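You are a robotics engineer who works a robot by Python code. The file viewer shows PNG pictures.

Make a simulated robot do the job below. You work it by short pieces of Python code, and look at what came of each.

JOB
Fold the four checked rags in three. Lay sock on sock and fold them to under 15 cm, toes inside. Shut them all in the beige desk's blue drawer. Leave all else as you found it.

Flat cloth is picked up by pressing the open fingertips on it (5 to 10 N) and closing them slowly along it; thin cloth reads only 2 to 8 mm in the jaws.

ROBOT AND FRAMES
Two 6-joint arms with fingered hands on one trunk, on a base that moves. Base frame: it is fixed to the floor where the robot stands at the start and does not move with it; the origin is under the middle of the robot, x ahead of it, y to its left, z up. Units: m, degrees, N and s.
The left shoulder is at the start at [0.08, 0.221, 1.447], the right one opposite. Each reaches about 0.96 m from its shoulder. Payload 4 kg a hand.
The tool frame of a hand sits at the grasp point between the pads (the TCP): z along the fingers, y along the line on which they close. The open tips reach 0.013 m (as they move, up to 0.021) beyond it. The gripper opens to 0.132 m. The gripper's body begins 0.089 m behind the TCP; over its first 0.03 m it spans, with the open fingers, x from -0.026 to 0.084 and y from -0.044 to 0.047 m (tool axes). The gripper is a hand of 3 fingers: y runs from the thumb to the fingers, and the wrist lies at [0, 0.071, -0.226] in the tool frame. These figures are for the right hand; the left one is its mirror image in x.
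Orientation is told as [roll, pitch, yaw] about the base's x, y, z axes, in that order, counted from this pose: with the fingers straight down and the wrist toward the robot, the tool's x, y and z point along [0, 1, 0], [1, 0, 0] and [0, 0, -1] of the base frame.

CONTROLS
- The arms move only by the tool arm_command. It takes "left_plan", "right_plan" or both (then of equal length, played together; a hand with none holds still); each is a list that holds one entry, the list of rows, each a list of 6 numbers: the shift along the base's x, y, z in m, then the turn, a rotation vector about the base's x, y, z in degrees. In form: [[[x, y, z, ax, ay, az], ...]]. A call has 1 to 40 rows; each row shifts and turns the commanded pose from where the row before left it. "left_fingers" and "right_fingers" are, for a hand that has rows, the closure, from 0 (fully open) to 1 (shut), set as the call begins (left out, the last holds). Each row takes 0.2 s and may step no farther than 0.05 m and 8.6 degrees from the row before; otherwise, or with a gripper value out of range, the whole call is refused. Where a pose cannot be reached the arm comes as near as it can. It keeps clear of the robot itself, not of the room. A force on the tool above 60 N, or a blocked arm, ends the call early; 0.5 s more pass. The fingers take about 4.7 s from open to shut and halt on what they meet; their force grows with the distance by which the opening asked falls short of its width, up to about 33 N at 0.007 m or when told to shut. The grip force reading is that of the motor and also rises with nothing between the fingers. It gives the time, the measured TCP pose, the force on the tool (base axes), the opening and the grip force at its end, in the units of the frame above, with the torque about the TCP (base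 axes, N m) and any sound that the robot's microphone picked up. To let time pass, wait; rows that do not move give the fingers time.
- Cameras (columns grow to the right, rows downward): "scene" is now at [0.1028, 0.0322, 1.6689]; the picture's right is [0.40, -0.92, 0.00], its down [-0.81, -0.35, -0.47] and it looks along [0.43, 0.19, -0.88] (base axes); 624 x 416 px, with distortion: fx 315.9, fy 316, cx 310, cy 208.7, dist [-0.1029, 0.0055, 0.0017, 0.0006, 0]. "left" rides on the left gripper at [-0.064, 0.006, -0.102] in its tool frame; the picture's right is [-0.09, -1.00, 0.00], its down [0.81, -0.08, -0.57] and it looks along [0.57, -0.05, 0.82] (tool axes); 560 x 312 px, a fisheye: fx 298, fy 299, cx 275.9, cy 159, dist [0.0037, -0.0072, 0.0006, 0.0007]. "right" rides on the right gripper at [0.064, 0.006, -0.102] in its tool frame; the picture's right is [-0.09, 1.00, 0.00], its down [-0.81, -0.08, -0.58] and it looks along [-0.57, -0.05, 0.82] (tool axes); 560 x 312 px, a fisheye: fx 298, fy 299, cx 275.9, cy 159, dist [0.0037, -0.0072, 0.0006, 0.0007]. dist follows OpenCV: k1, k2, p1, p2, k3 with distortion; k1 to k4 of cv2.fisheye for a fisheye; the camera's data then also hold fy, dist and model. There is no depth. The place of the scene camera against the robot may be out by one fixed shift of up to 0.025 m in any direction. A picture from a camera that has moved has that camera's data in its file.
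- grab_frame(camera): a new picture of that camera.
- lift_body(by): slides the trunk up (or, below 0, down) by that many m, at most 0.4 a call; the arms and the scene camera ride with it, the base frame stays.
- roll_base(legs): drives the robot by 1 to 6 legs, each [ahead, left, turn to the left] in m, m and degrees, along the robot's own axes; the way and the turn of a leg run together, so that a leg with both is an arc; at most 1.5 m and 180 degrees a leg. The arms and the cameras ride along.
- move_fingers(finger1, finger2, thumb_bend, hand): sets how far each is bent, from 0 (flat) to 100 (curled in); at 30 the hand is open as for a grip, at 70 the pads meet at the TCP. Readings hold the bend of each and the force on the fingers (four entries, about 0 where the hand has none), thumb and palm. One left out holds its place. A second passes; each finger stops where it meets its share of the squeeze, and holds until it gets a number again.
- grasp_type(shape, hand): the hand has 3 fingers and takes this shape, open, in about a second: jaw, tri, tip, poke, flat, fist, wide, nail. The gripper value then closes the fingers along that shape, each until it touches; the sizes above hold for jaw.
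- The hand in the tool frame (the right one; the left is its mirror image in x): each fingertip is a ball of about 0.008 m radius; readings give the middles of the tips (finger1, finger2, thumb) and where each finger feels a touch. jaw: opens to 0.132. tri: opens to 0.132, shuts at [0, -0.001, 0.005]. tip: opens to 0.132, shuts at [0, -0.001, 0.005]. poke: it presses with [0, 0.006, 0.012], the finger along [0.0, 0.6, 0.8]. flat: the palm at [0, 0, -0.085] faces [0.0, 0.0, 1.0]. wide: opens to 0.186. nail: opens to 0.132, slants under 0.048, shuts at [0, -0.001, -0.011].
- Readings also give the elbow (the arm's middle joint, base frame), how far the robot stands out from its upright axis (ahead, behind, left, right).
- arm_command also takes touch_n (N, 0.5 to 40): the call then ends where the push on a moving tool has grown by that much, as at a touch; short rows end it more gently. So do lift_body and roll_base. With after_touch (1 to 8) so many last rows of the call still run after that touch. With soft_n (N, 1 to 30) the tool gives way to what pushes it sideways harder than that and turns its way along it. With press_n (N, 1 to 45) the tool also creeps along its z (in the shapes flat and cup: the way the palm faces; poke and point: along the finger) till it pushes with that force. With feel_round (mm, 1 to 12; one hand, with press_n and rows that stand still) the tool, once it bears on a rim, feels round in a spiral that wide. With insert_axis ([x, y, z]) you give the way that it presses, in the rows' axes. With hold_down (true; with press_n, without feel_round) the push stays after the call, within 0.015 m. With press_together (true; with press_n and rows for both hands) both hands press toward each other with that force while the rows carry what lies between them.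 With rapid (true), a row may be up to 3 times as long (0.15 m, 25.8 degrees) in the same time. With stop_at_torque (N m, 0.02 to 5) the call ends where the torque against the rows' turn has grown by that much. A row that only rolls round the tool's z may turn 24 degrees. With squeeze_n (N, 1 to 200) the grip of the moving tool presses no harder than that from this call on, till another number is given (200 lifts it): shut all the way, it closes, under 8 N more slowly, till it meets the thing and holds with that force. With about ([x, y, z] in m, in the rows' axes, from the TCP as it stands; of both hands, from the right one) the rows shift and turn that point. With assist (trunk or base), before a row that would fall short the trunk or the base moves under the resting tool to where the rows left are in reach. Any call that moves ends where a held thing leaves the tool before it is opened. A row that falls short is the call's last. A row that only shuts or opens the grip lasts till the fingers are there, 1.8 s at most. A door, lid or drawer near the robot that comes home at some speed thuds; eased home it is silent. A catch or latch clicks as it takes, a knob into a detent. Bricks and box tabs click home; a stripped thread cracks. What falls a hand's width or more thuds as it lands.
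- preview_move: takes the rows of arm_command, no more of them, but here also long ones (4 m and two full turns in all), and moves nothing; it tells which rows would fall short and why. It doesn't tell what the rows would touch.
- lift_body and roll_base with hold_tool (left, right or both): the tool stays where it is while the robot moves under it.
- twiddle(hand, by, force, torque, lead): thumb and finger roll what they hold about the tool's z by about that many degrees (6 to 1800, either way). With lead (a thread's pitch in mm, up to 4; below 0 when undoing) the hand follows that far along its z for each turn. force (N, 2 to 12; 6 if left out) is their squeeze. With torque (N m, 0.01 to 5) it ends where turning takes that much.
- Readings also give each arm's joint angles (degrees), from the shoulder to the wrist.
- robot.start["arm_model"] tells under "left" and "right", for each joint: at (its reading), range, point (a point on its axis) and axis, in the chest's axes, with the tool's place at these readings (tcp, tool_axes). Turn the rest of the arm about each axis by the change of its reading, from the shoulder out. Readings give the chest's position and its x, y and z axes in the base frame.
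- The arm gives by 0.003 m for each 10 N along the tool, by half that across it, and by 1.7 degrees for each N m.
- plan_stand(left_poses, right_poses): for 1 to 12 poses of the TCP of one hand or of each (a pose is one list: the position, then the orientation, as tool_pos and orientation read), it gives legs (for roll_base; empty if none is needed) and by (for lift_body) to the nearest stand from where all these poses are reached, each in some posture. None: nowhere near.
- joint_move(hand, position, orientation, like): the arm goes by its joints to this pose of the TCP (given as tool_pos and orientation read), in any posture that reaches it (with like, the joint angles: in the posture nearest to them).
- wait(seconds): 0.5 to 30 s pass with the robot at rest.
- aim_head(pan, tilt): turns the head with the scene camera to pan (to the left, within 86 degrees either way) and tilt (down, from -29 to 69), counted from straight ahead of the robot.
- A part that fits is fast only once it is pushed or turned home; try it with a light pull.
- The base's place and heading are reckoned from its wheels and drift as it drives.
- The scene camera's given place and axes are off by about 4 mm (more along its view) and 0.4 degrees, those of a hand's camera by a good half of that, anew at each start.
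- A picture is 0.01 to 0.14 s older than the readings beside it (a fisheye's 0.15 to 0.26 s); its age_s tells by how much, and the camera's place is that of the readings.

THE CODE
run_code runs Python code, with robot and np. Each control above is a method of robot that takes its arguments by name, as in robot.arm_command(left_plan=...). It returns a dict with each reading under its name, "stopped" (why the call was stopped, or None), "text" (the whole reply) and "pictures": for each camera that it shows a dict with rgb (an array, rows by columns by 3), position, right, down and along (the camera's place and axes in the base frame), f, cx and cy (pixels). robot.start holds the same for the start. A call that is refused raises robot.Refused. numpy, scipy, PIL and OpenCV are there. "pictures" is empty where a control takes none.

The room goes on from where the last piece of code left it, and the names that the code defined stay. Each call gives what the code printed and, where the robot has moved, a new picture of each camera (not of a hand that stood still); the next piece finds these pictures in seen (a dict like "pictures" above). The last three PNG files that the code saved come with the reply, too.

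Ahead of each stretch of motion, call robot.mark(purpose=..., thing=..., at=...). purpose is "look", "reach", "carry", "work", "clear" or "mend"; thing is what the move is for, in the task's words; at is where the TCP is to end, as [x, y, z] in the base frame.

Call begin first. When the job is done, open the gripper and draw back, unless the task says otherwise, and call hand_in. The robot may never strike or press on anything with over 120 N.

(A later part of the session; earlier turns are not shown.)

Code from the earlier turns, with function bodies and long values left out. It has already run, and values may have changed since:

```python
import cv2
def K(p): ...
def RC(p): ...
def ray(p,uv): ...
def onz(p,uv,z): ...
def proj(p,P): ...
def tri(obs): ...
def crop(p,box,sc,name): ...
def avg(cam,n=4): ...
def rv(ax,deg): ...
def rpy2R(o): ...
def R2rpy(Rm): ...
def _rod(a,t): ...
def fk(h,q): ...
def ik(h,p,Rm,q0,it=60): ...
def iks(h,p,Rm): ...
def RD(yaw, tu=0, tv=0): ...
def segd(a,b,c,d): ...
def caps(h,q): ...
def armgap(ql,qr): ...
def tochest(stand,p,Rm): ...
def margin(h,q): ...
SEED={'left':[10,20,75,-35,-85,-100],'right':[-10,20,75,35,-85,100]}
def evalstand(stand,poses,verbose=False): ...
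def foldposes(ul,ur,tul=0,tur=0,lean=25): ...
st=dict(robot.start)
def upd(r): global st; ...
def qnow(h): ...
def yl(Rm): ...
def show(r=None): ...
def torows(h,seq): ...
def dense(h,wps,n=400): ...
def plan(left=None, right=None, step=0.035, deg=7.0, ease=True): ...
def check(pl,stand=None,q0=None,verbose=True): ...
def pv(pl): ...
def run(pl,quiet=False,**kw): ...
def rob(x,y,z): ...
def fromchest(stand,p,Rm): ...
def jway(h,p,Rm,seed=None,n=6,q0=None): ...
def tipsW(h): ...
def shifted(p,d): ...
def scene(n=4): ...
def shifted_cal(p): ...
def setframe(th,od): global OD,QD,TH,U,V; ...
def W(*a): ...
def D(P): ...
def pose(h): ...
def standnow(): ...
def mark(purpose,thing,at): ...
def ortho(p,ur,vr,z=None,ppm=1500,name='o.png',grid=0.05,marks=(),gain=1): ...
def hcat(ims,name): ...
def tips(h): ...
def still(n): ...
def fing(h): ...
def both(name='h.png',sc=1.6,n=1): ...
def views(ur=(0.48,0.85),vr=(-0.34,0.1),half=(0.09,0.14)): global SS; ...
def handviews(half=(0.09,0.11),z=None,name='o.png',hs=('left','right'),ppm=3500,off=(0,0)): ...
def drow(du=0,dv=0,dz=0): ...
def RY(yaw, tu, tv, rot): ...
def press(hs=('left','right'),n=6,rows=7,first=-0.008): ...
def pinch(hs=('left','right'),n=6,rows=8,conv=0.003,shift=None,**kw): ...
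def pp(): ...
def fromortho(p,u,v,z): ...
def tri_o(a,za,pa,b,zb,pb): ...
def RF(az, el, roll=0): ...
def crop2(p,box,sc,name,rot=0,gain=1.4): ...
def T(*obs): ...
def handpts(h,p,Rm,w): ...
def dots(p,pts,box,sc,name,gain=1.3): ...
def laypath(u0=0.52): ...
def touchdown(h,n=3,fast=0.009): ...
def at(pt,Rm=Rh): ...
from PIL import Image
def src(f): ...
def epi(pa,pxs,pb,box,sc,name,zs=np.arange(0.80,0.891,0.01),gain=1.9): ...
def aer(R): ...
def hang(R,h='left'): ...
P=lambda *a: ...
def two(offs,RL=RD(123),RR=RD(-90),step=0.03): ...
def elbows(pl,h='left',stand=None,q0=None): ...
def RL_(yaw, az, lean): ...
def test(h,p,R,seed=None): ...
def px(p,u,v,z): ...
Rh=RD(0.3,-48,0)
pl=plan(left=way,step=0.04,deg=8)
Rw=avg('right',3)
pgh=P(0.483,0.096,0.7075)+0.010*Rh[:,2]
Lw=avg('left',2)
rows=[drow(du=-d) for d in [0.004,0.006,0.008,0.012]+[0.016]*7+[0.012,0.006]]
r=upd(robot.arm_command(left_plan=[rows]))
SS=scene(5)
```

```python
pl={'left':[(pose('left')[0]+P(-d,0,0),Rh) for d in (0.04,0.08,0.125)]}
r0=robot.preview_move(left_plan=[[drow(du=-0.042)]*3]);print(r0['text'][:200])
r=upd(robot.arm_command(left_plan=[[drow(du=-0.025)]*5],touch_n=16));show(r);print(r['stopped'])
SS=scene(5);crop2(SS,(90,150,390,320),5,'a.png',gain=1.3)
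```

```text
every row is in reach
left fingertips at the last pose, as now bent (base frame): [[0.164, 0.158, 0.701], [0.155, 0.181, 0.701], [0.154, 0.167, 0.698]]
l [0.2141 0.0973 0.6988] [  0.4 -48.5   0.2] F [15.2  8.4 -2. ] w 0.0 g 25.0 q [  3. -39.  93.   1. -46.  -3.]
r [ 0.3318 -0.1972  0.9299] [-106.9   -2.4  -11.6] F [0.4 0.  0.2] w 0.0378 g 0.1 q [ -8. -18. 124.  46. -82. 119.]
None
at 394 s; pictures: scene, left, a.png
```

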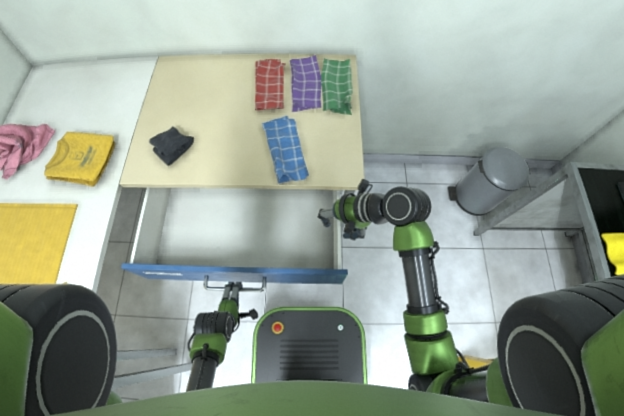

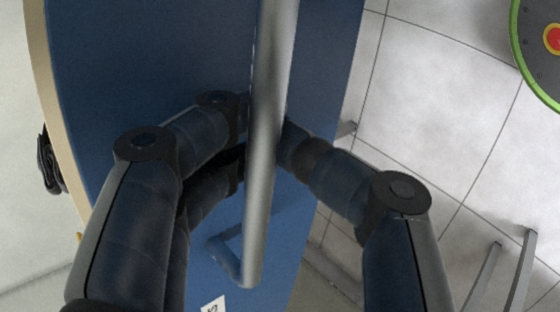

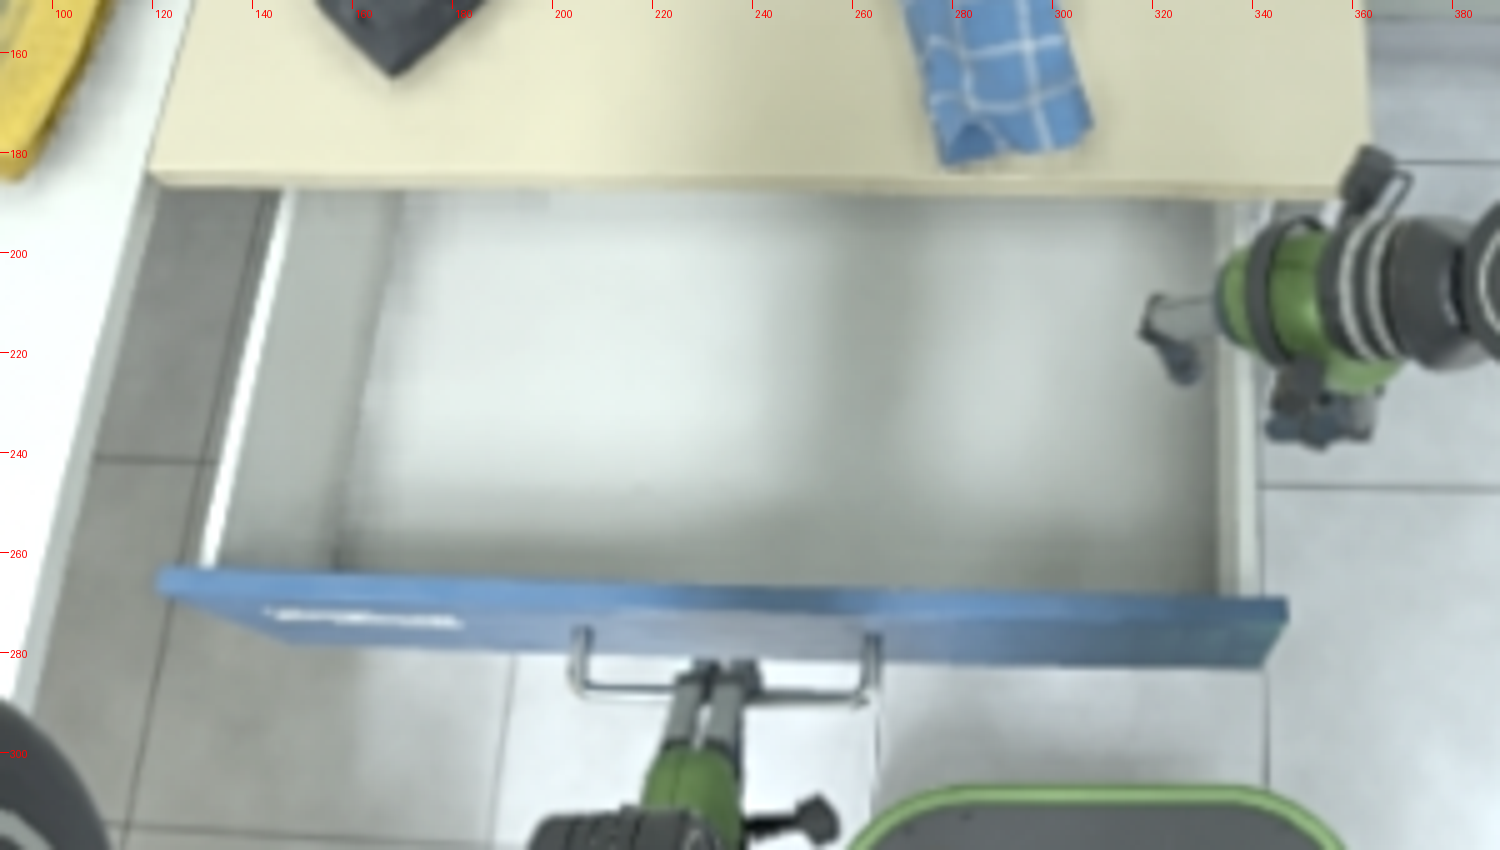

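```python
Dz=lambda p,px,z:D(onz(p,px,z)[0]).round(3)
for nm,a,b in [('top inner',(134.7,255),(337.3,255)),('floor',(158,255),(333.3,255)),('front panel top',(122,264),(347,269.5)),('front panel bottom',(148,278.5),(342,283)),('bar',(205,287),(263,289))]:
    print(nm)
    for z in (0.60,0.62,0.64,0.66,0.70,0.72,0.74,0.76,0.78):
        A,B=Dz(SS,a,z),Dz(SS,b,z);print('  ',z,A[:2],B[:2],'mid %.3f w %.3f'%((A[1]+B[1])/2,A[1]-B[1]))
Rw=avg('right',4);crop2(Rw,(0,0,560,312),2.6,'a.png',gain=1.3)
```

```text
top inner
   0.6 [0.339 0.499] [ 0.345 -0.226] mid 0.137 w 0.725
   0.62 [0.334 0.487] [ 0.34  -0.224] mid 0.132 w 0.711
   0.64 [0.329 0.475] [ 0.335 -0.222] mid 0.127 w 0.697
   0.66 [0.324 0.464] [ 0.33 -0.22] mid 0.122 w 0.684
   0.7 [0.313 0.44 ] [ 0.319 -0.217] mid 0.112 w 0.657
   0.72 [0.308 0.428] [ 0.314 -0.215] mid 0.106 w 0.643
   0.74 [0.303 0.417] [ 0.309 -0.213] mid 0.102 w 0.630
   0.76 [0.298 0.405] [ 0.303 -0.211] mid 0.097 w 0.616
   0.78 [0.293 0.393] [ 0.298 -0.209] mid 0.092 w 0.602
floor
   0.6 [0.34 0.41] [ 0.345 -0.212] mid 0.099 w 0.622
   0.62 [0.335 0.4  ] [ 0.34 -0.21] mid 0.095 w 0.610
   0.64 [0.33 0.39] [ 0.335 -0.209] mid 0.091 w 0.599
   0.66 [0.325 0.38 ] [ 0.33  -0.207] mid 0.087 w 0.587
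   0.7 [0.315 0.36 ] [ 0.319 -0.204] mid 0.078 w 0.564
   0.72 [0.31 0.35] [ 0.314 -0.202] mid 0.074 w 0.552
   0.74 [0.304 0.34 ] [ 0.309 -0.201] mid 0.070 w 0.541
   0.76 [0.299 0.33 ] [ 0.303 -0.199] mid 0.066 w 0.529
   0.78 [0.294 0.32 ] [ 0.298 -0.198] mid 0.061 w 0.518
front panel top
   0.6 [0.305 0.54 ] [ 0.294 -0.257] mid 0.142 w 0.797
   0.62 [0.301 0.528] [ 0.29  -0.255] mid 0.137 w 0.783
   0.64 [0.296 0.515] [ 0.286 -0.253] mid 0.131 w 0.768
   0.66 [0.292 0.503] [ 0.281 -0.25 ] mid 0.127 w 0.753
   0.7 [0.283 0.478] [ 0.273 -0.245] mid 0.116 w 0.723
   0.72 [0.278 0.466] [ 0.269 -0.243] mid 0.112 w 0.709
   0.74 [0.274 0.453] [ 0.264 -0.241] mid 0.106 w 0.694
   0.76 [0.269 0.441] [ 0.26  -0.238] mid 0.102 w 0.679
   0.78 [0.265 0.428] [ 0.256 -0.236] mid 0.096 w 0.664
front panel bottom
   0.6 [0.256 0.432] [ 0.248 -0.239] mid 0.097 w 0.671
   0.62 [0.253 0.422] [ 0.245 -0.237] mid 0.092 w 0.659
   0.64 [0.249 0.411] [ 0.241 -0.235] mid 0.088 w 0.646
   0.66 [0.245 0.401] [ 0.238 -0.233] mid 0.084 w 0.634
   0.7 [0.238 0.38 ] [ 0.231 -0.228] mid 0.076 w 0.608
   0.72 [0.235 0.37 ] [ 0.228 -0.226] mid 0.072 w 0.596
   0.74 [0.231 0.359] [ 0.224 -0.224] mid 0.067 w 0.583
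   0.76 [0.228 0.349] [ 0.221 -0.222] mid 0.063 w 0.571
   0.78 [0.224 0.338] [ 0.217 -0.22 ] mid 0.059 w 0.558
bar
   0.6 [0.231 0.225] [0.227 0.027] mid 0.126 w 0.198
   0.62 [0.228 0.218] [0.224 0.024] mid 0.121 w 0.194
   0.64 [0.225 0.212] [0.221 0.021] mid 0.116 w 0.191
   0.66 [0.222 0.205] [0.218 0.018] mid 0.111 w 0.187
   0.7 [0.216 0.192] [0.212 0.012] mid 0.102 w 0.180
   0.72 [0.213 0.186] [0.209 0.009] mid 0.098 w 0.177
   0.74 [0.21  0.179] [0.206 0.007] mid 0.093 w 0.172
   0.76 [0.207 0.172] [0.203 0.004] mid 0.088 w 0.168
   0.78 [0.203 0.166] [0.2   0.001] mid 0.084 w 0.165
at 394 s; pictures: a.png
```

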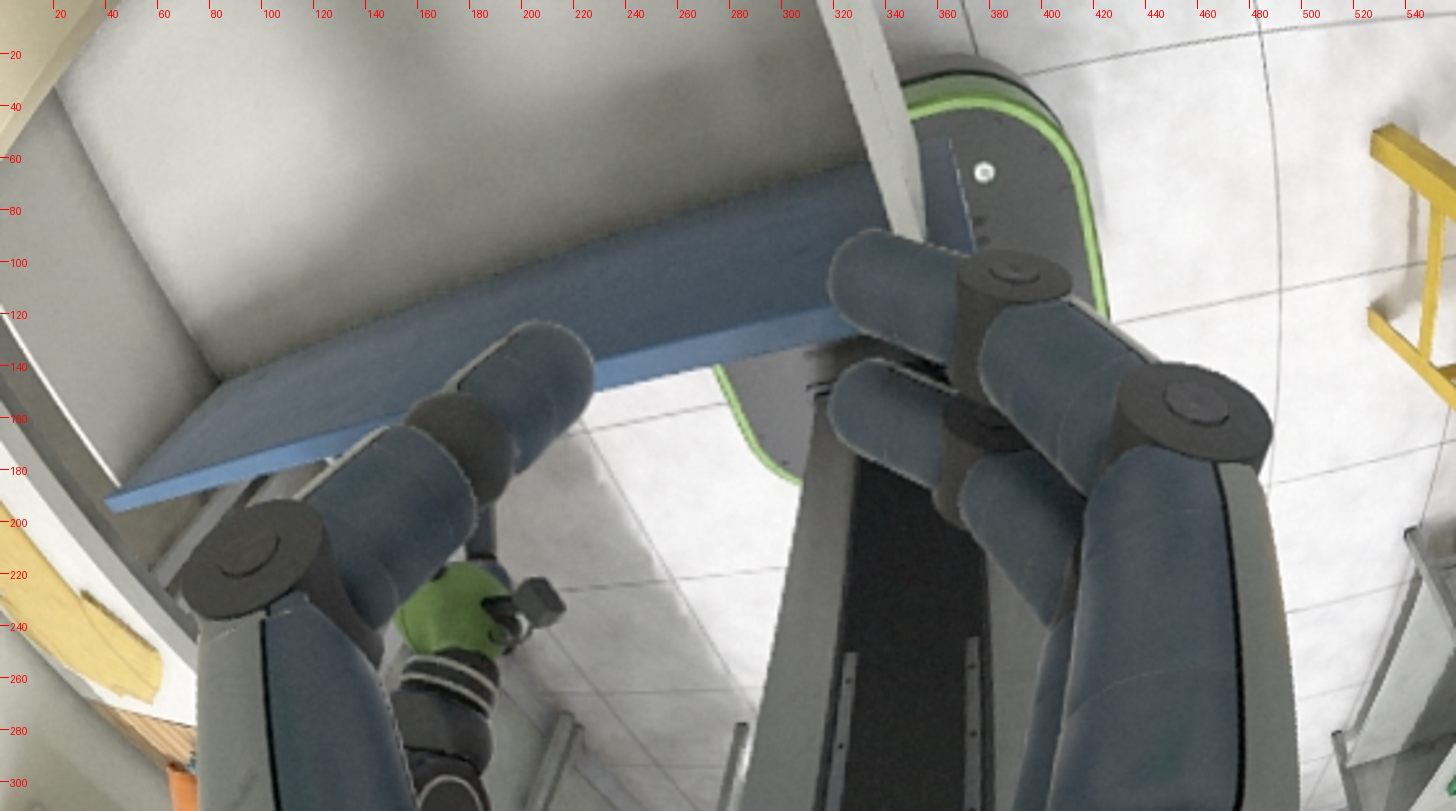

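```python
print('white desk feet',Dz(SS,(178,352),0),Dz(SS,(192,368),0))
for z in (0.60,0.61,0.62,0.63): print(z,Dz(Rw,(85,146),z))
mark('clear','blue drawer (handle)',(0.30,0.06,0.90))
r=upd(robot.arm_command(left_plan=[[drow(0.003,0,0),drow(),drow(),drow(-0.002,0,0.002),drow(-0.004,0,0.004),drow(-0.004,0,0.008)]],left_fingers=0.66));show(r)
Lw=avg('left',2);crop2(Lw,(100,0,460,260),2,'a.png',gain=1.6)
pl=plan(left=[((0.197,0.095,0.76),RD(2,-44,0)),((0.225,0.085,0.83),RD(18,-30,0)),((0.31,0.03,0.895),RD(55,-12,0))],step=0.04,deg=8)
q,e,g=check(pl);r=pv(pl)
for x in elbows(pl)[::2]: print(x)
```

```text
white desk feet [-0.002  0.526  0.   ] [-0.073  0.446  0.   ]
0.6 [0.274 0.437 0.6  ]
0.61 [0.277 0.422 0.61 ]
0.62 [0.279 0.406 0.62 ]
0.63 [0.282 0.39  0.63 ]
l [0.1987 0.0961 0.7148] [  0.3 -48.4   0. ] F [ 0.1 -0.2  1.2] w 0.0456 g 0.1 q [  3. -42.  97.   1. -47.  -4.]
r [ 0.3304 -0.1984  0.9303] [-106.9   -2.6  -11.7] F [1.1 0.1 0.7] w 0.0378 g 0.0 q [ -8. -18. 124.  46. -82. 119.]
rows 10 {'left': {'margin': 3, 'err': 0.0, 'jump': 13, 'q': [-2.0, -18.0, 122.0, 35.0, -112.0, 64.0]}} gap 0.152 max u 0.365
every row is in reach
left fingertips at the last pose, as now bent (base frame): [[0.295, 0.171, 0.895], [0.272, 0.177, 0.891], [0.269, 0.114, 0.887]]
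([4.0, -44.0, 103.0], [-0.152, 0.204, -0.298])
([5.0, -43.0, 117.0], [-0.151, 0.199, -0.298])
([5.0, -37.0, 124.0], [-0.115, 0.204, -0.323])
([2.0, -29.0, 125.0], [-0.072, 0.215, -0.345])
([-1.0, -20.0, 123.0], [-0.015, 0.222, -0.365])
at 397 s; pictures: scene, left, a.png
```

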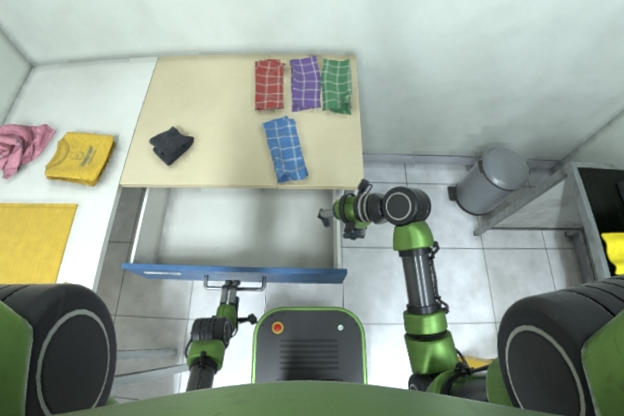

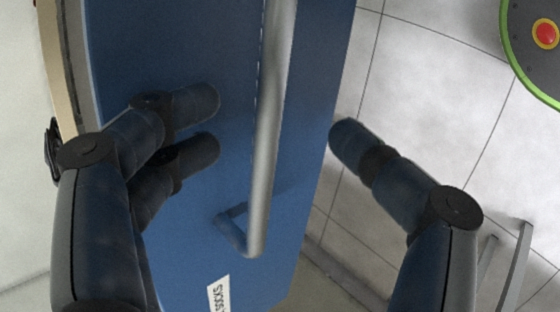

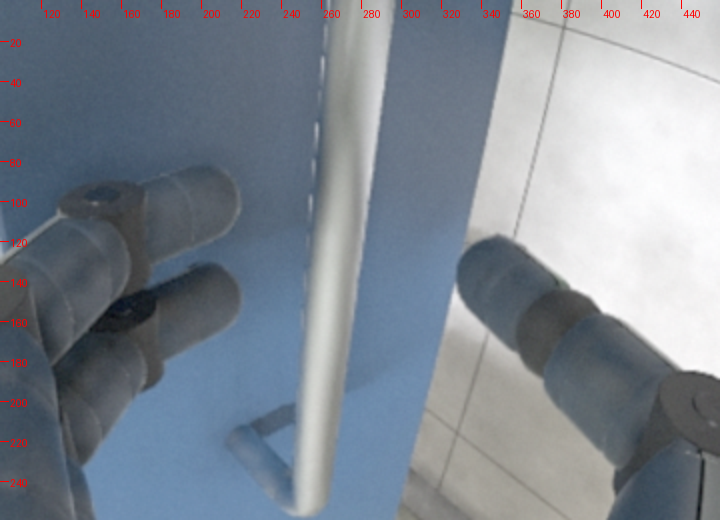

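```python
r=run(pl,left_fingers=0.735)
def evalpath(stand,poses,verbose=True):
    q=dict(SEED);worst=999;gg=9;eb=9
    for pl_,Rl,pr_,Rr in poses:
        row=[]
        for h,p,Rm in(('left',pl_,Rl),('right',pr_,Rr)):
            q[h],e=ik(h,*tochest(stand,np.array(p,float),Rm),q[h],it=60)
            if e>1e-3: q[h],e=ik(h,*tochest(stand,np.array(p,float),Rm),SEED[h],it=60)
            m=margin(h,q[h]) if e<1e-3 else -1;el=fk(h,q[h])[2][2];worst=min(worst,m)
            if el[0]<0.08: eb=min(eb,abs(el[1]))
            row.append('%s m%3d q%s el(%.2f,%.2f)'%(h[0],m,q[h].round().astype(int).tolist(),el[0],el[1]))
        g=armgap(q['left'],q['right']);gg=min(gg,g)
        if verbose: print('   ',' | '.join(row),'gap %.3f'%g)
    return round(worst),round(eb,3),round(gg,3)
def Mposes(near,far,uc,vc,yl=45,yr=-145):
    near=np.array(near);far=np.array(far);d=far-near;L=np.linalg.norm(d);a0=np.degrees(np.arctan2(d[1],d[0]));c0=(near+far)/2;out=[]
    for t,u,z in [(0,c0[0],0.82),(0.15,c0[0]-0.03,0.89),(0.6,0.50,0.885),(1,0.44,0.84),(1,uc,0.635)]:
        a=a0+(90-a0)*t;c=np.array([u,c0[1]+(vc-c0[1])*t]);e=np.array([np.cos(np.radians(a)),np.sin(np.radians(a))])*L/2
        out.append(((*(c+e),z),RD(yl+a-a0),(*(c-e),z),RD(yr+a-a0)))
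    return out
for s in [(0.17,0.12,0,1.447),(0.12,0.10,0,1.40),(0.15,0.10,0,1.42)]:
    print(s,evalpath(s,Mposes((0.565,-0.073),(0.735,-0.03),0.335,0.183,yl=55,yr=-135)))
```

```text
l [0.3108 0.0299 0.8946] [ 54.8 -11.8   0.1] F [-0.1  0.6  0.1] w 0.0336 g 0.1 q [  -2.  -18.  122.   35. -113.   64.]
r [ 0.3309 -0.1985  0.9301] [-106.9   -2.5  -11.7] F [1.1 0.  0.6] w 0.0378 g 0.1 q [ -8. -18. 124.  46. -82. 119.]
    l m -1 q[-31, 56, 2, 43, -68, 65] el(0.36,0.05) | r m 38 q[5, -17, 108, 32, -66, 124] el(0.00,-0.22) gap 0.076
    l m 24 q[-28, 26, 69, 40, -91, 96] el(0.25,0.13) | r m 25 q[3, -19, 122, 34, -81, 122] el(-0.01,-0.22) gap 0.083
    l m 32 q[-20, -12, 115, 34, -81, 122] el(0.04,0.23) | r m 21 q[-12, -26, 125, 39, -90, 105] el(-0.05,-0.25) gap 0.083
    l m 23 q[-6, -37, 123, 31, -59, 128] el(-0.11,0.24) | r m 21 q[-31, -18, 112, 40, -93, 93] el(0.01,-0.26) gap 0.083
    l m 30 q[-22, -35, 83, 58, -20, 102] el(-0.09,0.29) | r m 47 q[-48, -18, 75, 49, -55, 79] el(0.02,-0.28) gap 0.083
(0.17, 0.12, 0, 1.447) (-1, np.float64(0.216), np.float64(0.076))
    l m -1 q[-27, 60, 2, 41, -73, 66] el(0.39,0.06) | r m 37 q[0, -10, 110, 29, -72, 133] el(0.05,-0.22) gap 0.072
    l m 19 q[-24, 33, 65, 40, -96, 95] el(0.29,0.13) | r m 25 q[-2, -10, 122, 32, -87, 131] el(0.05,-0.22) gap 0.083
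    l m 23 q[-14, -4, 115, 36, -91, 122] el(0.09,0.22) | r m 18 q[-14, -16, 126, 39, -97, 113] el(0.01,-0.24) gap 0.083
    l m 19 q[1, -29, 127, 31, -73, 127] el(-0.07,0.22) | r m 13 q[-29, -9, 113, 41, -101, 98] el(0.06,-0.23) gap 0.083
    l m 31 q[3, -35, 93, 48, -42, 96] el(-0.10,0.21) | r m 49 q[-42, -16, 83, 44, -65, 83] el(0.03,-0.27) gap 0.083
(0.12, 0.1, 0, 1.4) (-1, np.float64(0.212), np.float64(0.072))
    l m -1 q[-28, 53, 12, 41, -75, 68] el(0.36,0.07) | r m 36 q[0, -15, 111, 29, -68, 130] el(0.02,-0.22) gap 0.081
    l m 19 q[-25, 28, 70, 40, -95, 96] el(0.27,0.13) | r m 23 q[-2, -16, 123, 32, -83, 128] el(0.01,-0.22) gap 0.083
    l m 27 q[-16, -9, 117, 35, -88, 121] el(0.06,0.23) | r m 20 q[-16, -22, 127, 38, -92, 111] el(-0.02,-0.25) gap 0.083
    l m 20 q[1, -34, 127, 32, -68, 124] el(-0.10,0.22) | r m 18 q[-32, -14, 113, 40, -96, 97] el(0.04,-0.25) gap 0.083
    l m 29 q[4, -36, 90, 53, -40, 89] el(-0.11,0.21) | r m 48 q[-48, -17, 80, 46, -59, 84] el(0.03,-0.28) gap 0.083
(0.15, 0.1, 0, 1.42) (-1, np.float64(0.208), np.float64(0.081))
at 399 s; pictures: scene, left
```

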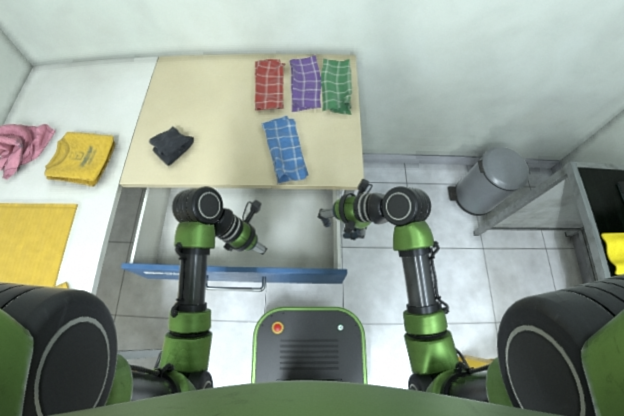

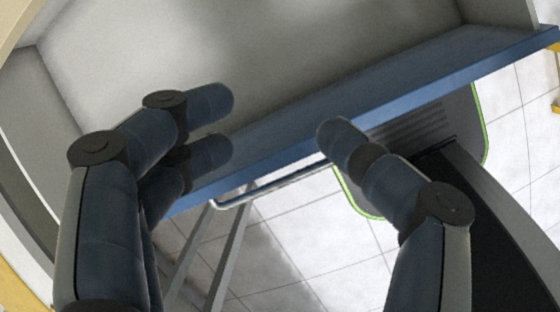

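```python
res=[]
for su in (0.17,0.20,0.23):
  for sv in (0.04,0.08,0.12):
    for sz in (1.447,1.40,1.35):
        s=(su,sv,0,sz)
        a=evalpath(s,Mposes((0.565,-0.073),(0.735,-0.03),0.335,0.183,yl=45,yr=-140),False)
        pr=[((0.6,0.25,0.9),RD(90),(0.85,0.015,0.82),RD(-145))]+Mposes((0.54,0.015),(0.715,0.015),0.445,0.183,yl=35,yr=-145)
        b=evalpath(s,pr,False)
        res.append((min(a[0],b[0]),min(a[1],b[1]),min(a[2],b[2]),s,a[0],b[0]))
res.sort(key=lambda x:-x[0])
for x in res[:14]: print(x)
```

```text
(10, np.float64(0.214), np.float64(0.083), (0.2, 0.12, 0, 1.447), 10, 10)
(7, np.float64(0.081), np.float64(0.083), (0.23, 0.12, 0, 1.447), 16, 7)
(5, np.float64(0.216), np.float64(0.083), (0.17, 0.12, 0, 1.4), 13, 5)
(4, np.float64(0.214), np.float64(0.083), (0.2, 0.12, 0, 1.4), 11, 4)
(3, np.float64(0.062), np.float64(0.083), (0.23, 0.12, 0, 1.4), 8, 3)
(1, np.float64(0.112), np.float64(0.075), (0.17, 0.08, 0, 1.4), 9, 1)
(-1, np.float64(0.092), np.float64(0.071), (0.17, 0.04, 0, 1.447), 11, -1)
(-1, np.float64(0.069), np.float64(0.058), (0.17, 0.04, 0, 1.4), 6, -1)
(-1, np.float64(0.049), np.float64(0.042), (0.17, 0.04, 0, 1.35), 0, -1)
(-1, np.float64(0.128), np.float64(0.08), (0.17, 0.08, 0, 1.447), -1, 3)
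(-1, np.float64(0.099), np.float64(0.058), (0.17, 0.08, 0, 1.35), 4, -1)
(-1, np.float64(0.216), np.float64(0.071), (0.17, 0.12, 0, 1.447), -1, 10)
(-1, np.float64(0.217), np.float64(0.075), (0.17, 0.12, 0, 1.35), 7, -1)
(-1, np.float64(0.061), np.float64(0.071), (0.2, 0.04, 0, 1.447), 11, -1)
at 399 s; pictures: none, as the robot has not moved
```

```python
mark('reach','blue rag (both ends)',(0.728,-0.02,0.89))
r=upd(robot.roll_base(legs=[[0.236,0.245,-0.2]]));show(r);print(standnow())
pl=plan(left=[((0.66,0.14,0.905),RD(52,-8,0)),((0.728,-0.018,0.885),RD(45))],right=[((0.565,-0.03,0.91),RD(-125,0,-5)),((0.57,-0.066,0.885),RD(-140))],step=0.04)
q,e,g=check(pl);r=pv(pl)
if e<1e-3 and 'every row' in r['text']:
    r=run(pl,left_fingers=0.735,right_fingers=0.735)
    SS=scene();ortho(SS,(0.24,0.85),(-0.25,0.45),z=0.805,ppm=1600,name='s.png');handviews(half=(0.08,0.10),ppm=3400,z=0.808)
```

```text
l [0.5482 0.2771 0.894 ] [ 54.3 -11.7   0.2] F [-0.2  0.2  0.3] w 0.0336 g 0.2 q [  -2.  -18.  122.   35. -113.   64.]
r [0.5668 0.0483 0.9299] [-107.4   -2.6  -11.7] F [ 0.5 -0.3  0.3] w 0.0378 g 0.0 q [ -8. -18. 124.  46. -82. 119.]
(0.1997604536066304, 0.12342322428642966, -0.1773805568266942, 1.4472)
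rows 10 {'left': {'margin': 3, 'err': 0.0001, 'jump': 13, 'q': [-32.0, 35.0, 52.0, 39.0, -96.0, 78.0]}, 'right': {'margin': 22, 'err': 0.0002, 'jump': 3, 'q': [3.0, -22.0, 122.0, 28.0, -71.0, 135.0]}} gap 0.073 max u 0.834
every row is in reach
left fingertips at the last pose, as now bent (base frame): [[0.702, 0.269, 0.881], [0.68, 0.278, 0.881], [0.67, 0.227, 0.882]]
right fingertips at the last pose, as now bent (base frame): [[0.55, 0.121, 0.88], [0.529, 0.132, 0.88], [0.565, 0.174, 0.881]]
l [ 0.7273 -0.0188  0.8855] [45.  -0.1 -0.2] F [-0.3  0.2 -0.4] w 0.0336 g 0.1 q [-32.  35.  53.  39. -97.  79.]
r [ 0.57   -0.0659  0.8845] [-139.8   -0.1   -0.1] F [-0.4 -0.6  0.4] w 0.0365 g 0.0 q [  3. -22. 123.  28. -71. 135.]
at 405 s; pictures: scene, right, left, s.png, o.png
```

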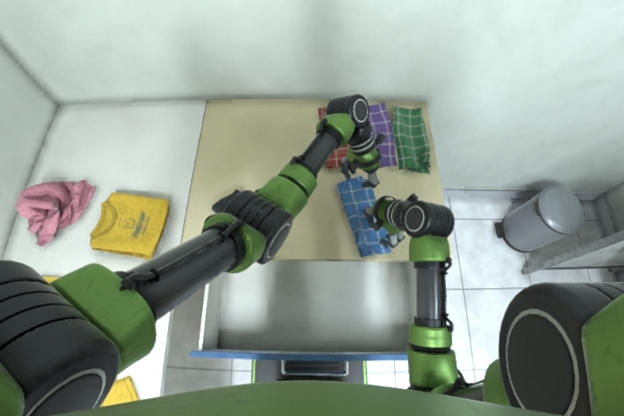

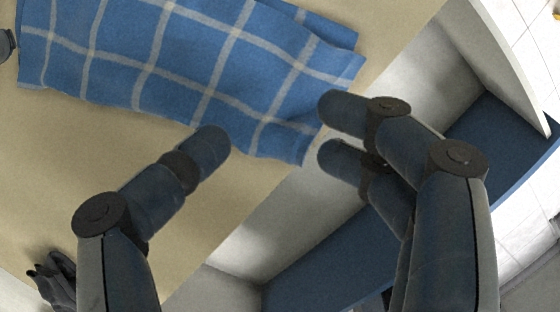

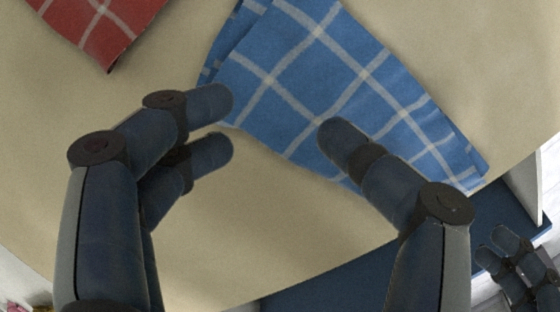

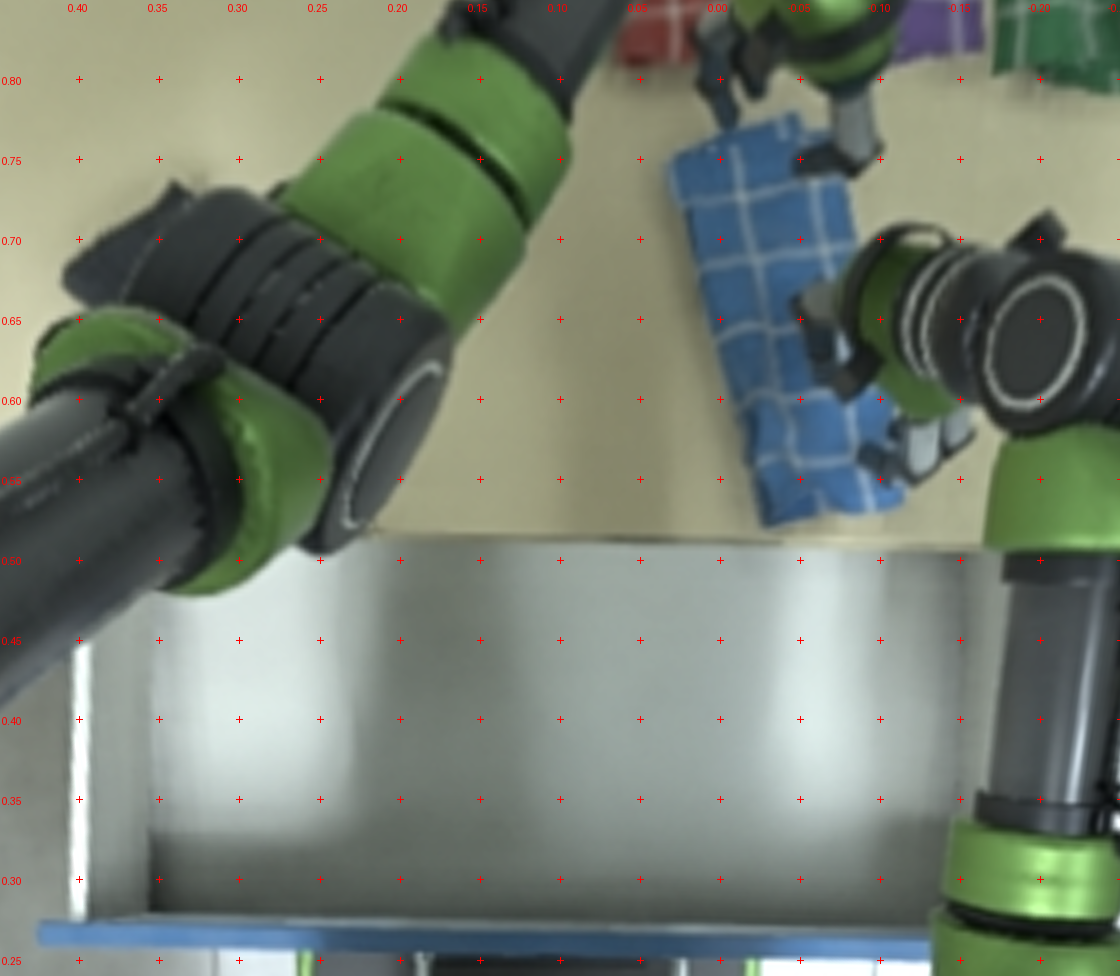

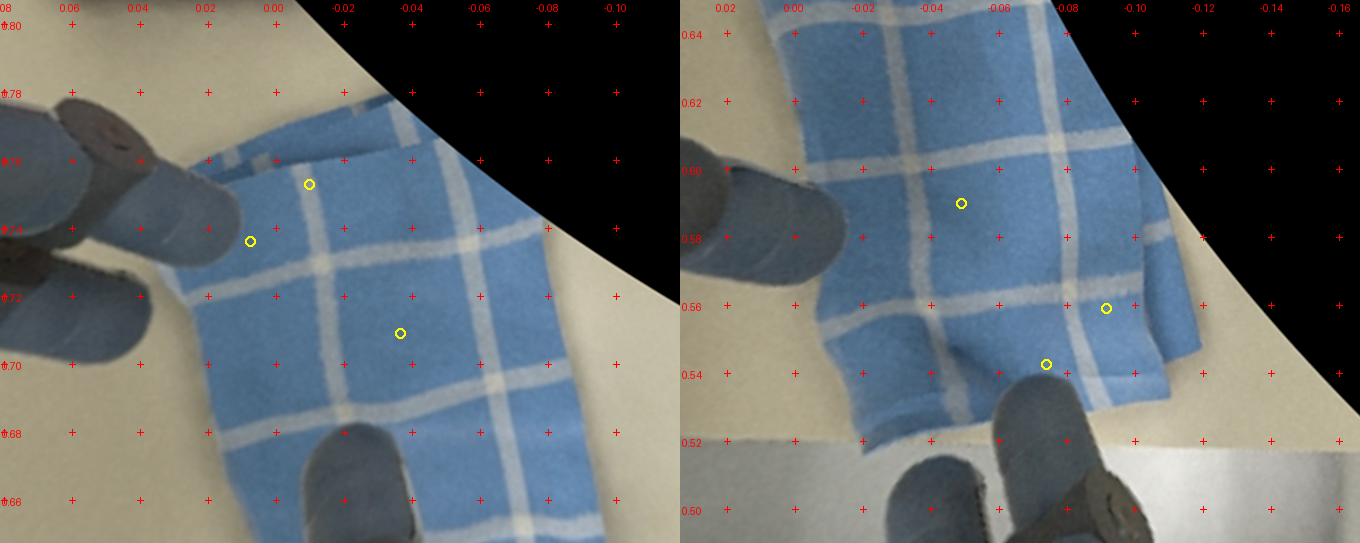

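```python
print(pose('left'),pose('right'),standnow())
```

```text
(array([ 0.7273, -0.0188,  0.8855]), array([[-0.7071,  0.7071,  0.0012],
       [ 0.7071,  0.7071,  0.0037],
       [ 0.0017,  0.0035, -1.    ]])) (array([ 0.57  , -0.0659,  0.8845]), array([[ 0.6455, -0.7638,  0.0013],
       [-0.7638, -0.6455,  0.0011],
       [ 0.    , -0.0017, -1.    ]])) (0.20031404795544394, 0.12127298399823817, -0.1773805568266942, 1.4472)
at 405 s; pictures: none, as the robot has not moved
```

```python
SS=scene()
Image.fromarray(cv2.resize(SS['rgb'],None,fx=2,fy=2,interpolation=cv2.INTER_CUBIC)).save('a.png')
ortho(SS,(0.48,1.1),(-0.34,0.5),z=0.805,ppm=1400,name='s.png',marks=tips('left')+tips('right') if isinstance(tips('left'),list) else list(tips('left'))+list(tips('right')))
handviews(half=(0.09,0.14),ppm=2800,z=0.808)
```

```text
at 405 s; pictures: a.png, s.png, o.png
```

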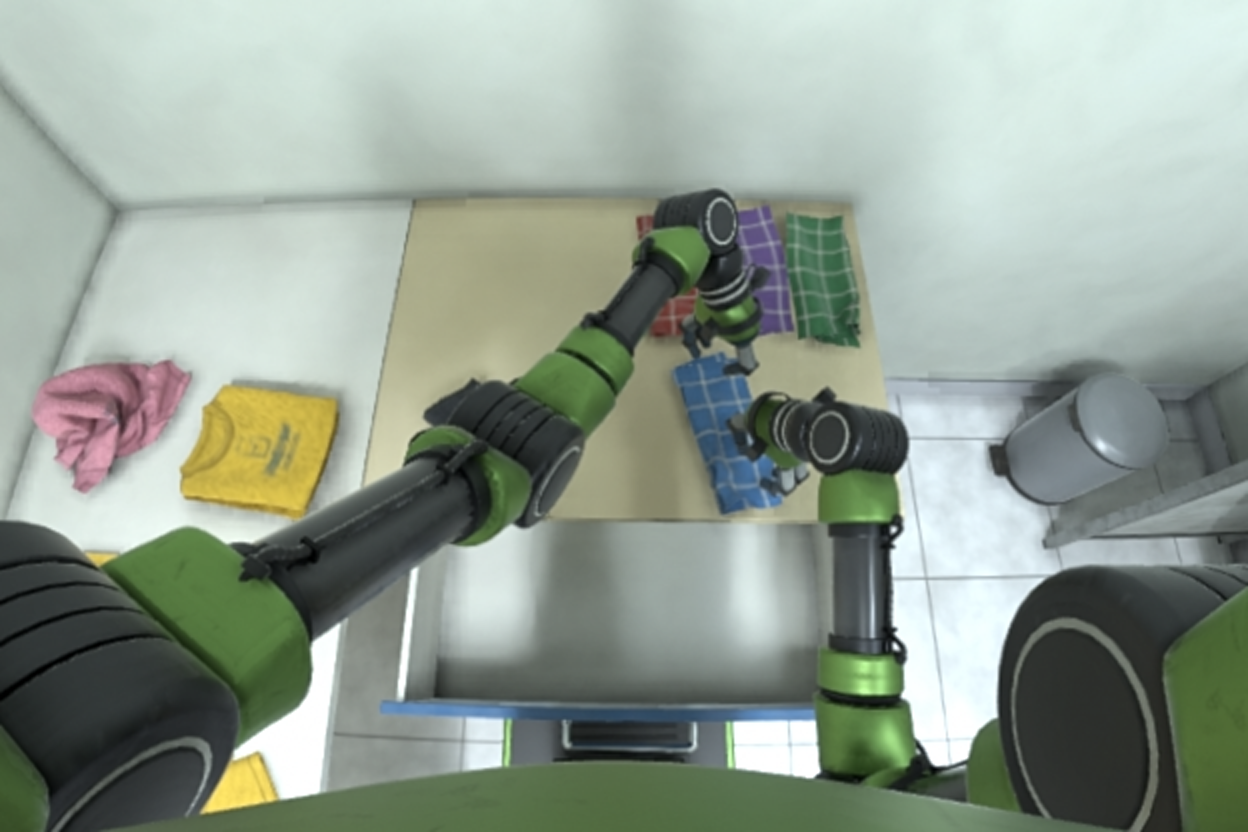

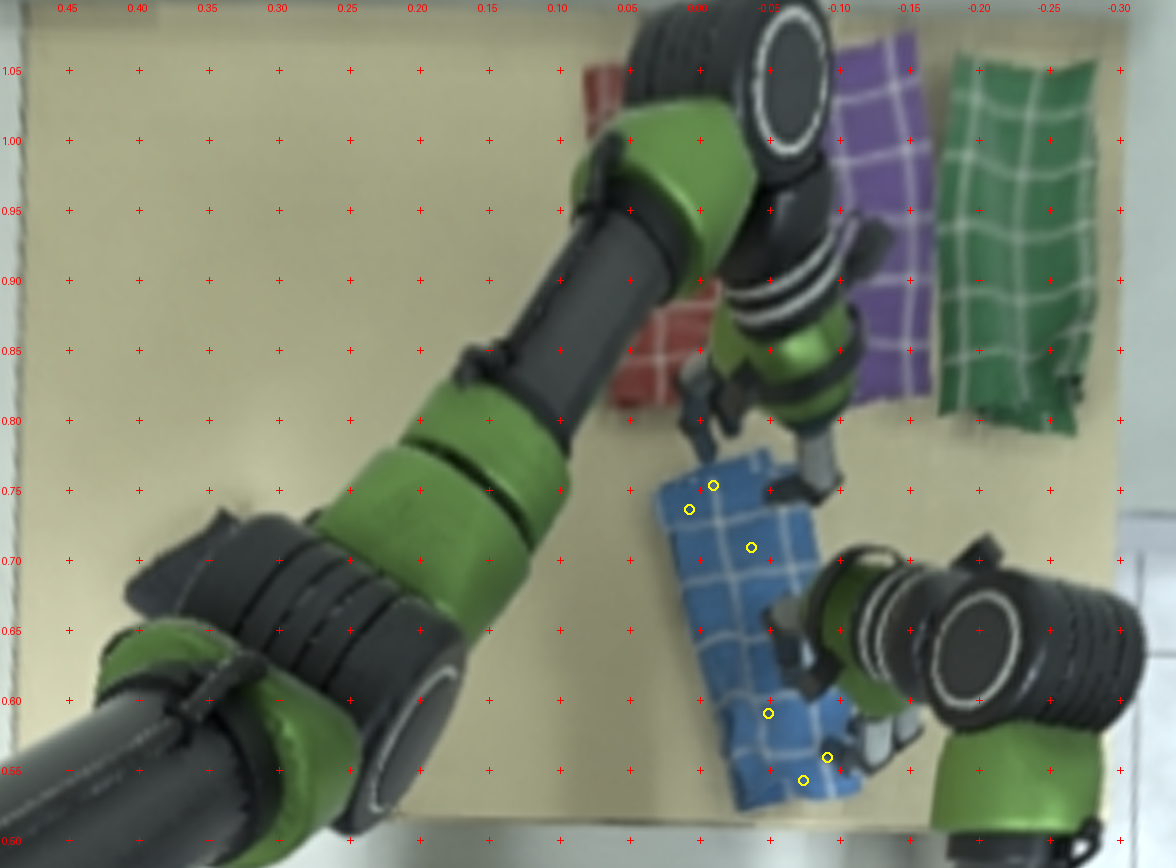

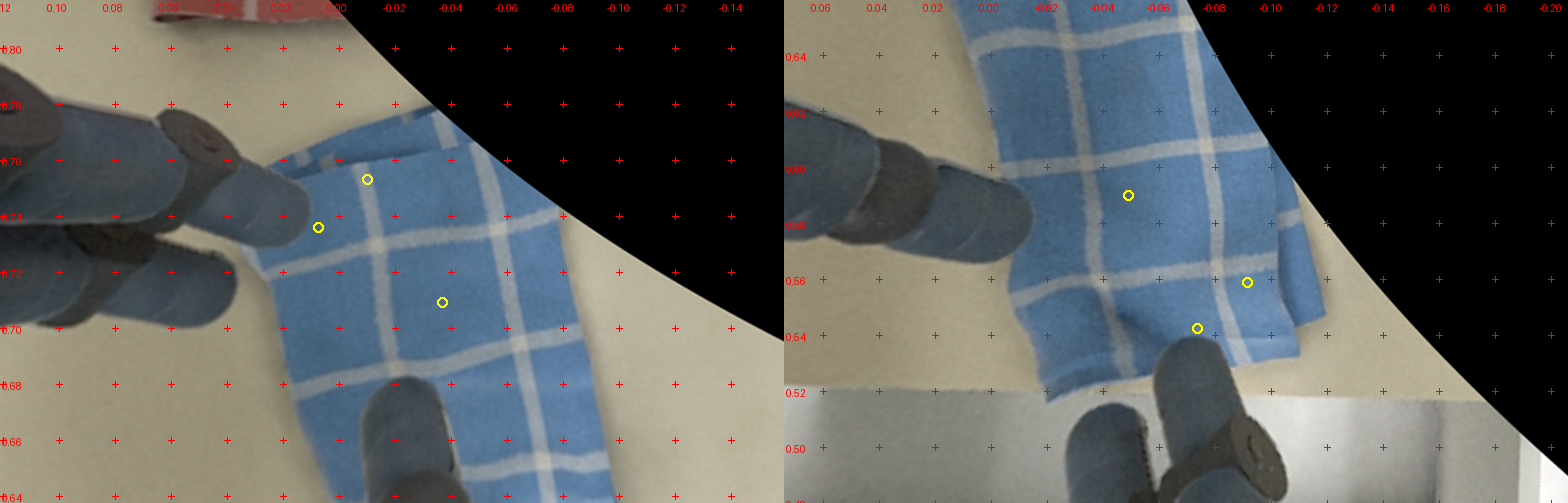

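```python
near=(0.572,-0.058);far=(0.718,-0.022)
ps=Mposes(near,far,0.337,0.183,45,-140)
for p in ps: print(np.round(p[0],3),np.round(aer(p[1]),0),np.round(p[2],3))
print(evalpath(standnow(),ps))
```

```text
[ 0.718 -0.022  0.82 ] [  0.  90. 135.] [ 0.572 -0.058  0.82 ]
[0.683 0.026 0.89 ] [  0.  90. 124.] [ 0.547 -0.039  0.89 ]
[0.538 0.159 0.885] [ 0. 90. 89.] [0.462 0.029 0.885]
[0.44  0.258 0.84 ] [ 0. 90. 59.] [0.44  0.108 0.84 ]
[0.337 0.258 0.635] [ 0. 90. 59.] [0.337 0.108 0.635]
    l m 29 q[-32, 38, 36, 39, -85, 70] el(0.30,0.08) | r m 35 q[1, -22, 111, 29, -61, 132] el(-0.02,-0.22) gap 0.058
    l m 17 q[-30, 21, 77, 40, -98, 92] el(0.22,0.14) | r m 22 q[-2, -24, 125, 31, -75, 129] el(-0.04,-0.23) gap 0.058
    l m 29 q[-23, -15, 117, 36, -84, 116] el(0.02,0.24) | r m 19 q[-19, -30, 128, 37, -82, 112] el(-0.07,-0.27) gap 0.058
    l m 22 q[-10, -40, 124, 34, -60, 121] el(-0.13,0.26) | r m 29 q[-37, -22, 115, 39, -86, 100] el(-0.00,-0.28) gap 0.058
    l m 29 q[-47, -36, 83, 47, -10, 125] el(-0.05,0.36) | r m 45 q[-58, -20, 76, 51, -45, 89] el(0.03,-0.30) gap 0.058
(17, np.float64(0.221), np.float64(0.058))
at 405 s; pictures: none, as the robot has not moved
```

```python
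mark('reach','blue rag',(0.718,-0.022,0.815))
pl=plan(left=[(P(0.718,-0.022,0.833),RD(45))],right=[(P(0.572,-0.058,0.833),RD(-140))])
r=pv(pl)
if 'every row' in r['text']:
    run(pl,quiet=True)
    press(n=7)
    pinch(n=7,squeeze_n=12,conv=0.002)
    both()
```

```text
every row is in reach
left fingertips at the last pose, as now bent (base frame): [[0.694, 0.262, 0.828], [0.672, 0.272, 0.828], [0.663, 0.22, 0.829]]
right fingertips at the last pose, as now bent (base frame): [[0.549, 0.13, 0.828], [0.528, 0.141, 0.828], [0.564, 0.181, 0.829]]
l [ 0.718  -0.0218  0.8164] [45.  -0.1  0.1] F [-1.1  1.4  7.7] w 0.0351 g 0.0 q [-33.  39.  34.  39. -84.  70.]
r [ 0.5714 -0.058   0.8159] [-140.3    0.1   -0. ] F [-0.3 -0.2  5.2] w 0.0296 g 1.8 q [  1. -21. 111.  29. -60. 131.]
l [ 0.7173 -0.0229  0.8159] [45.   0.1  0.2] F [0.3 1.3 8.1] w 0.0 g 11.9 q [-33.  39.  34.  39. -84.  70.]
r [ 0.5728 -0.0575  0.8138] [-140.3    0.1   -0.1] F [-0.5 -0.5  5.5] w 0.0065 g 12.0 q [  1. -21. 110.  29. -60. 131.]
at 414 s; pictures: scene, right, left, h.png
```

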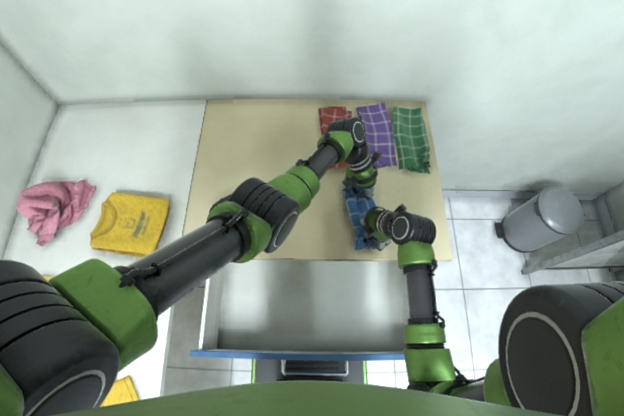

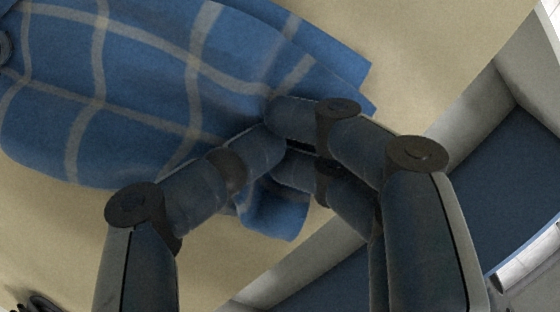

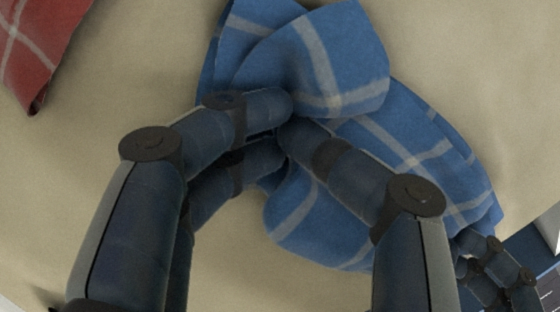

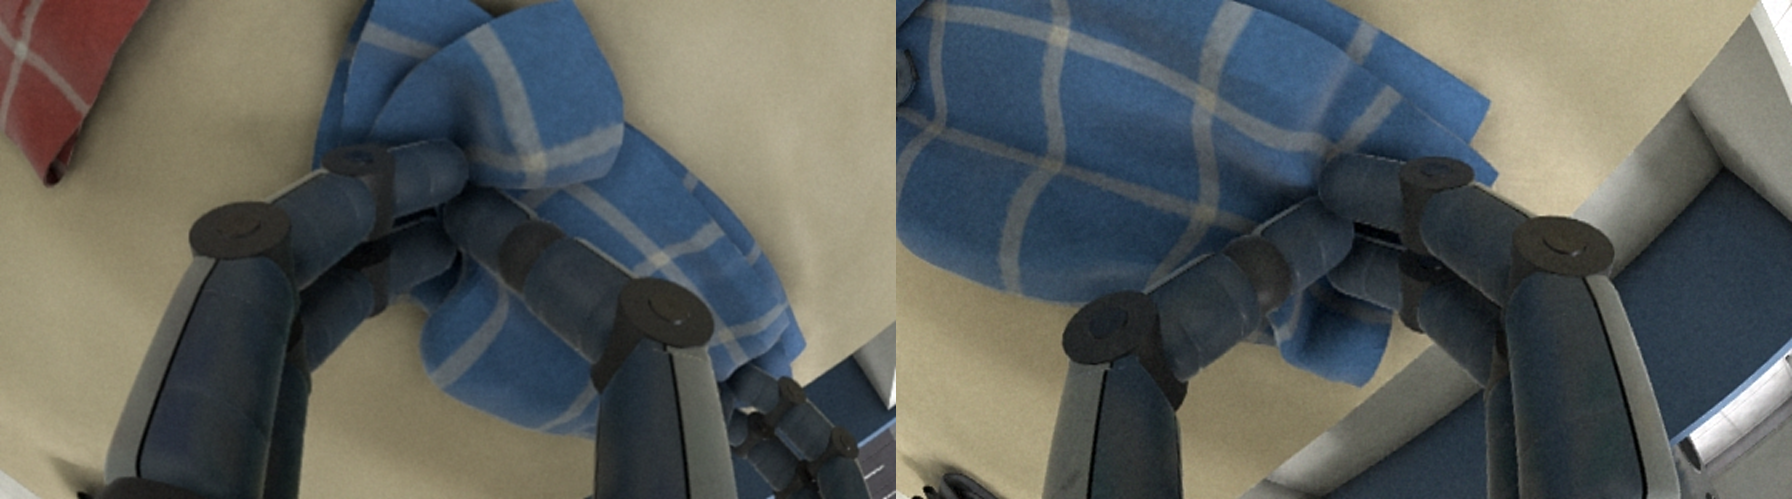

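```python
L=avg('left',4);Rr_=avg('right',4)
a=crop2(L,(180,0,440,260),4,None,1.6) if False else None
def zoom(p,box,sc,gain=1.6):
    a=p['rgb'][box[1]:box[3],box[0]:box[2]].astype(np.float32)/255
    return cv2.resize((255*a**(1/gain)).astype(np.uint8),None,fx=sc,fy=sc,interpolation=cv2.INTER_CUBIC)
hcat([zoom(L,(180,0,420,260),3.6),zoom(Rr_,(170,0,410,260),3.6)],'h.png')
SS=scene();ortho(SS,(0.48,0.85),(-0.2,0.1),z=0.805,ppm=2500,name='s.png')
for k in st:
    if 'finger' in k or 'touch' in k or 'tip' in k: print(k,st[k])
```

```text
left_finger_force 11.9
left_finger forces [0.1, 0.1, 0.1, 0.0, 0.0, 0.0]
left_fingertips [[-0.0127, 0.0022, 0.0054], [0.0122, 0.0019, 0.0047], [0.0002, -0.0105, 0.0041]]
right_finger_force 12.0
right_finger forces [0.0, 0.0, 0.0, 0.0, 0.0, 0.1]
right_fingertips [[0.0114, 0.0048, 0.0023], [-0.0124, 0.0036, 0.0019], [-0.0007, -0.0044, 0.0002]]
left_touch [[-0.0102, 0.0075, -0.003], [0.0098, 0.0069, -0.0035], [-0.0005, 0.0008, -0.0018]]
right_touch [[0.0069, 0.0725, 0.0132], None, None]
at 414 s; pictures: h.png, s.png
```

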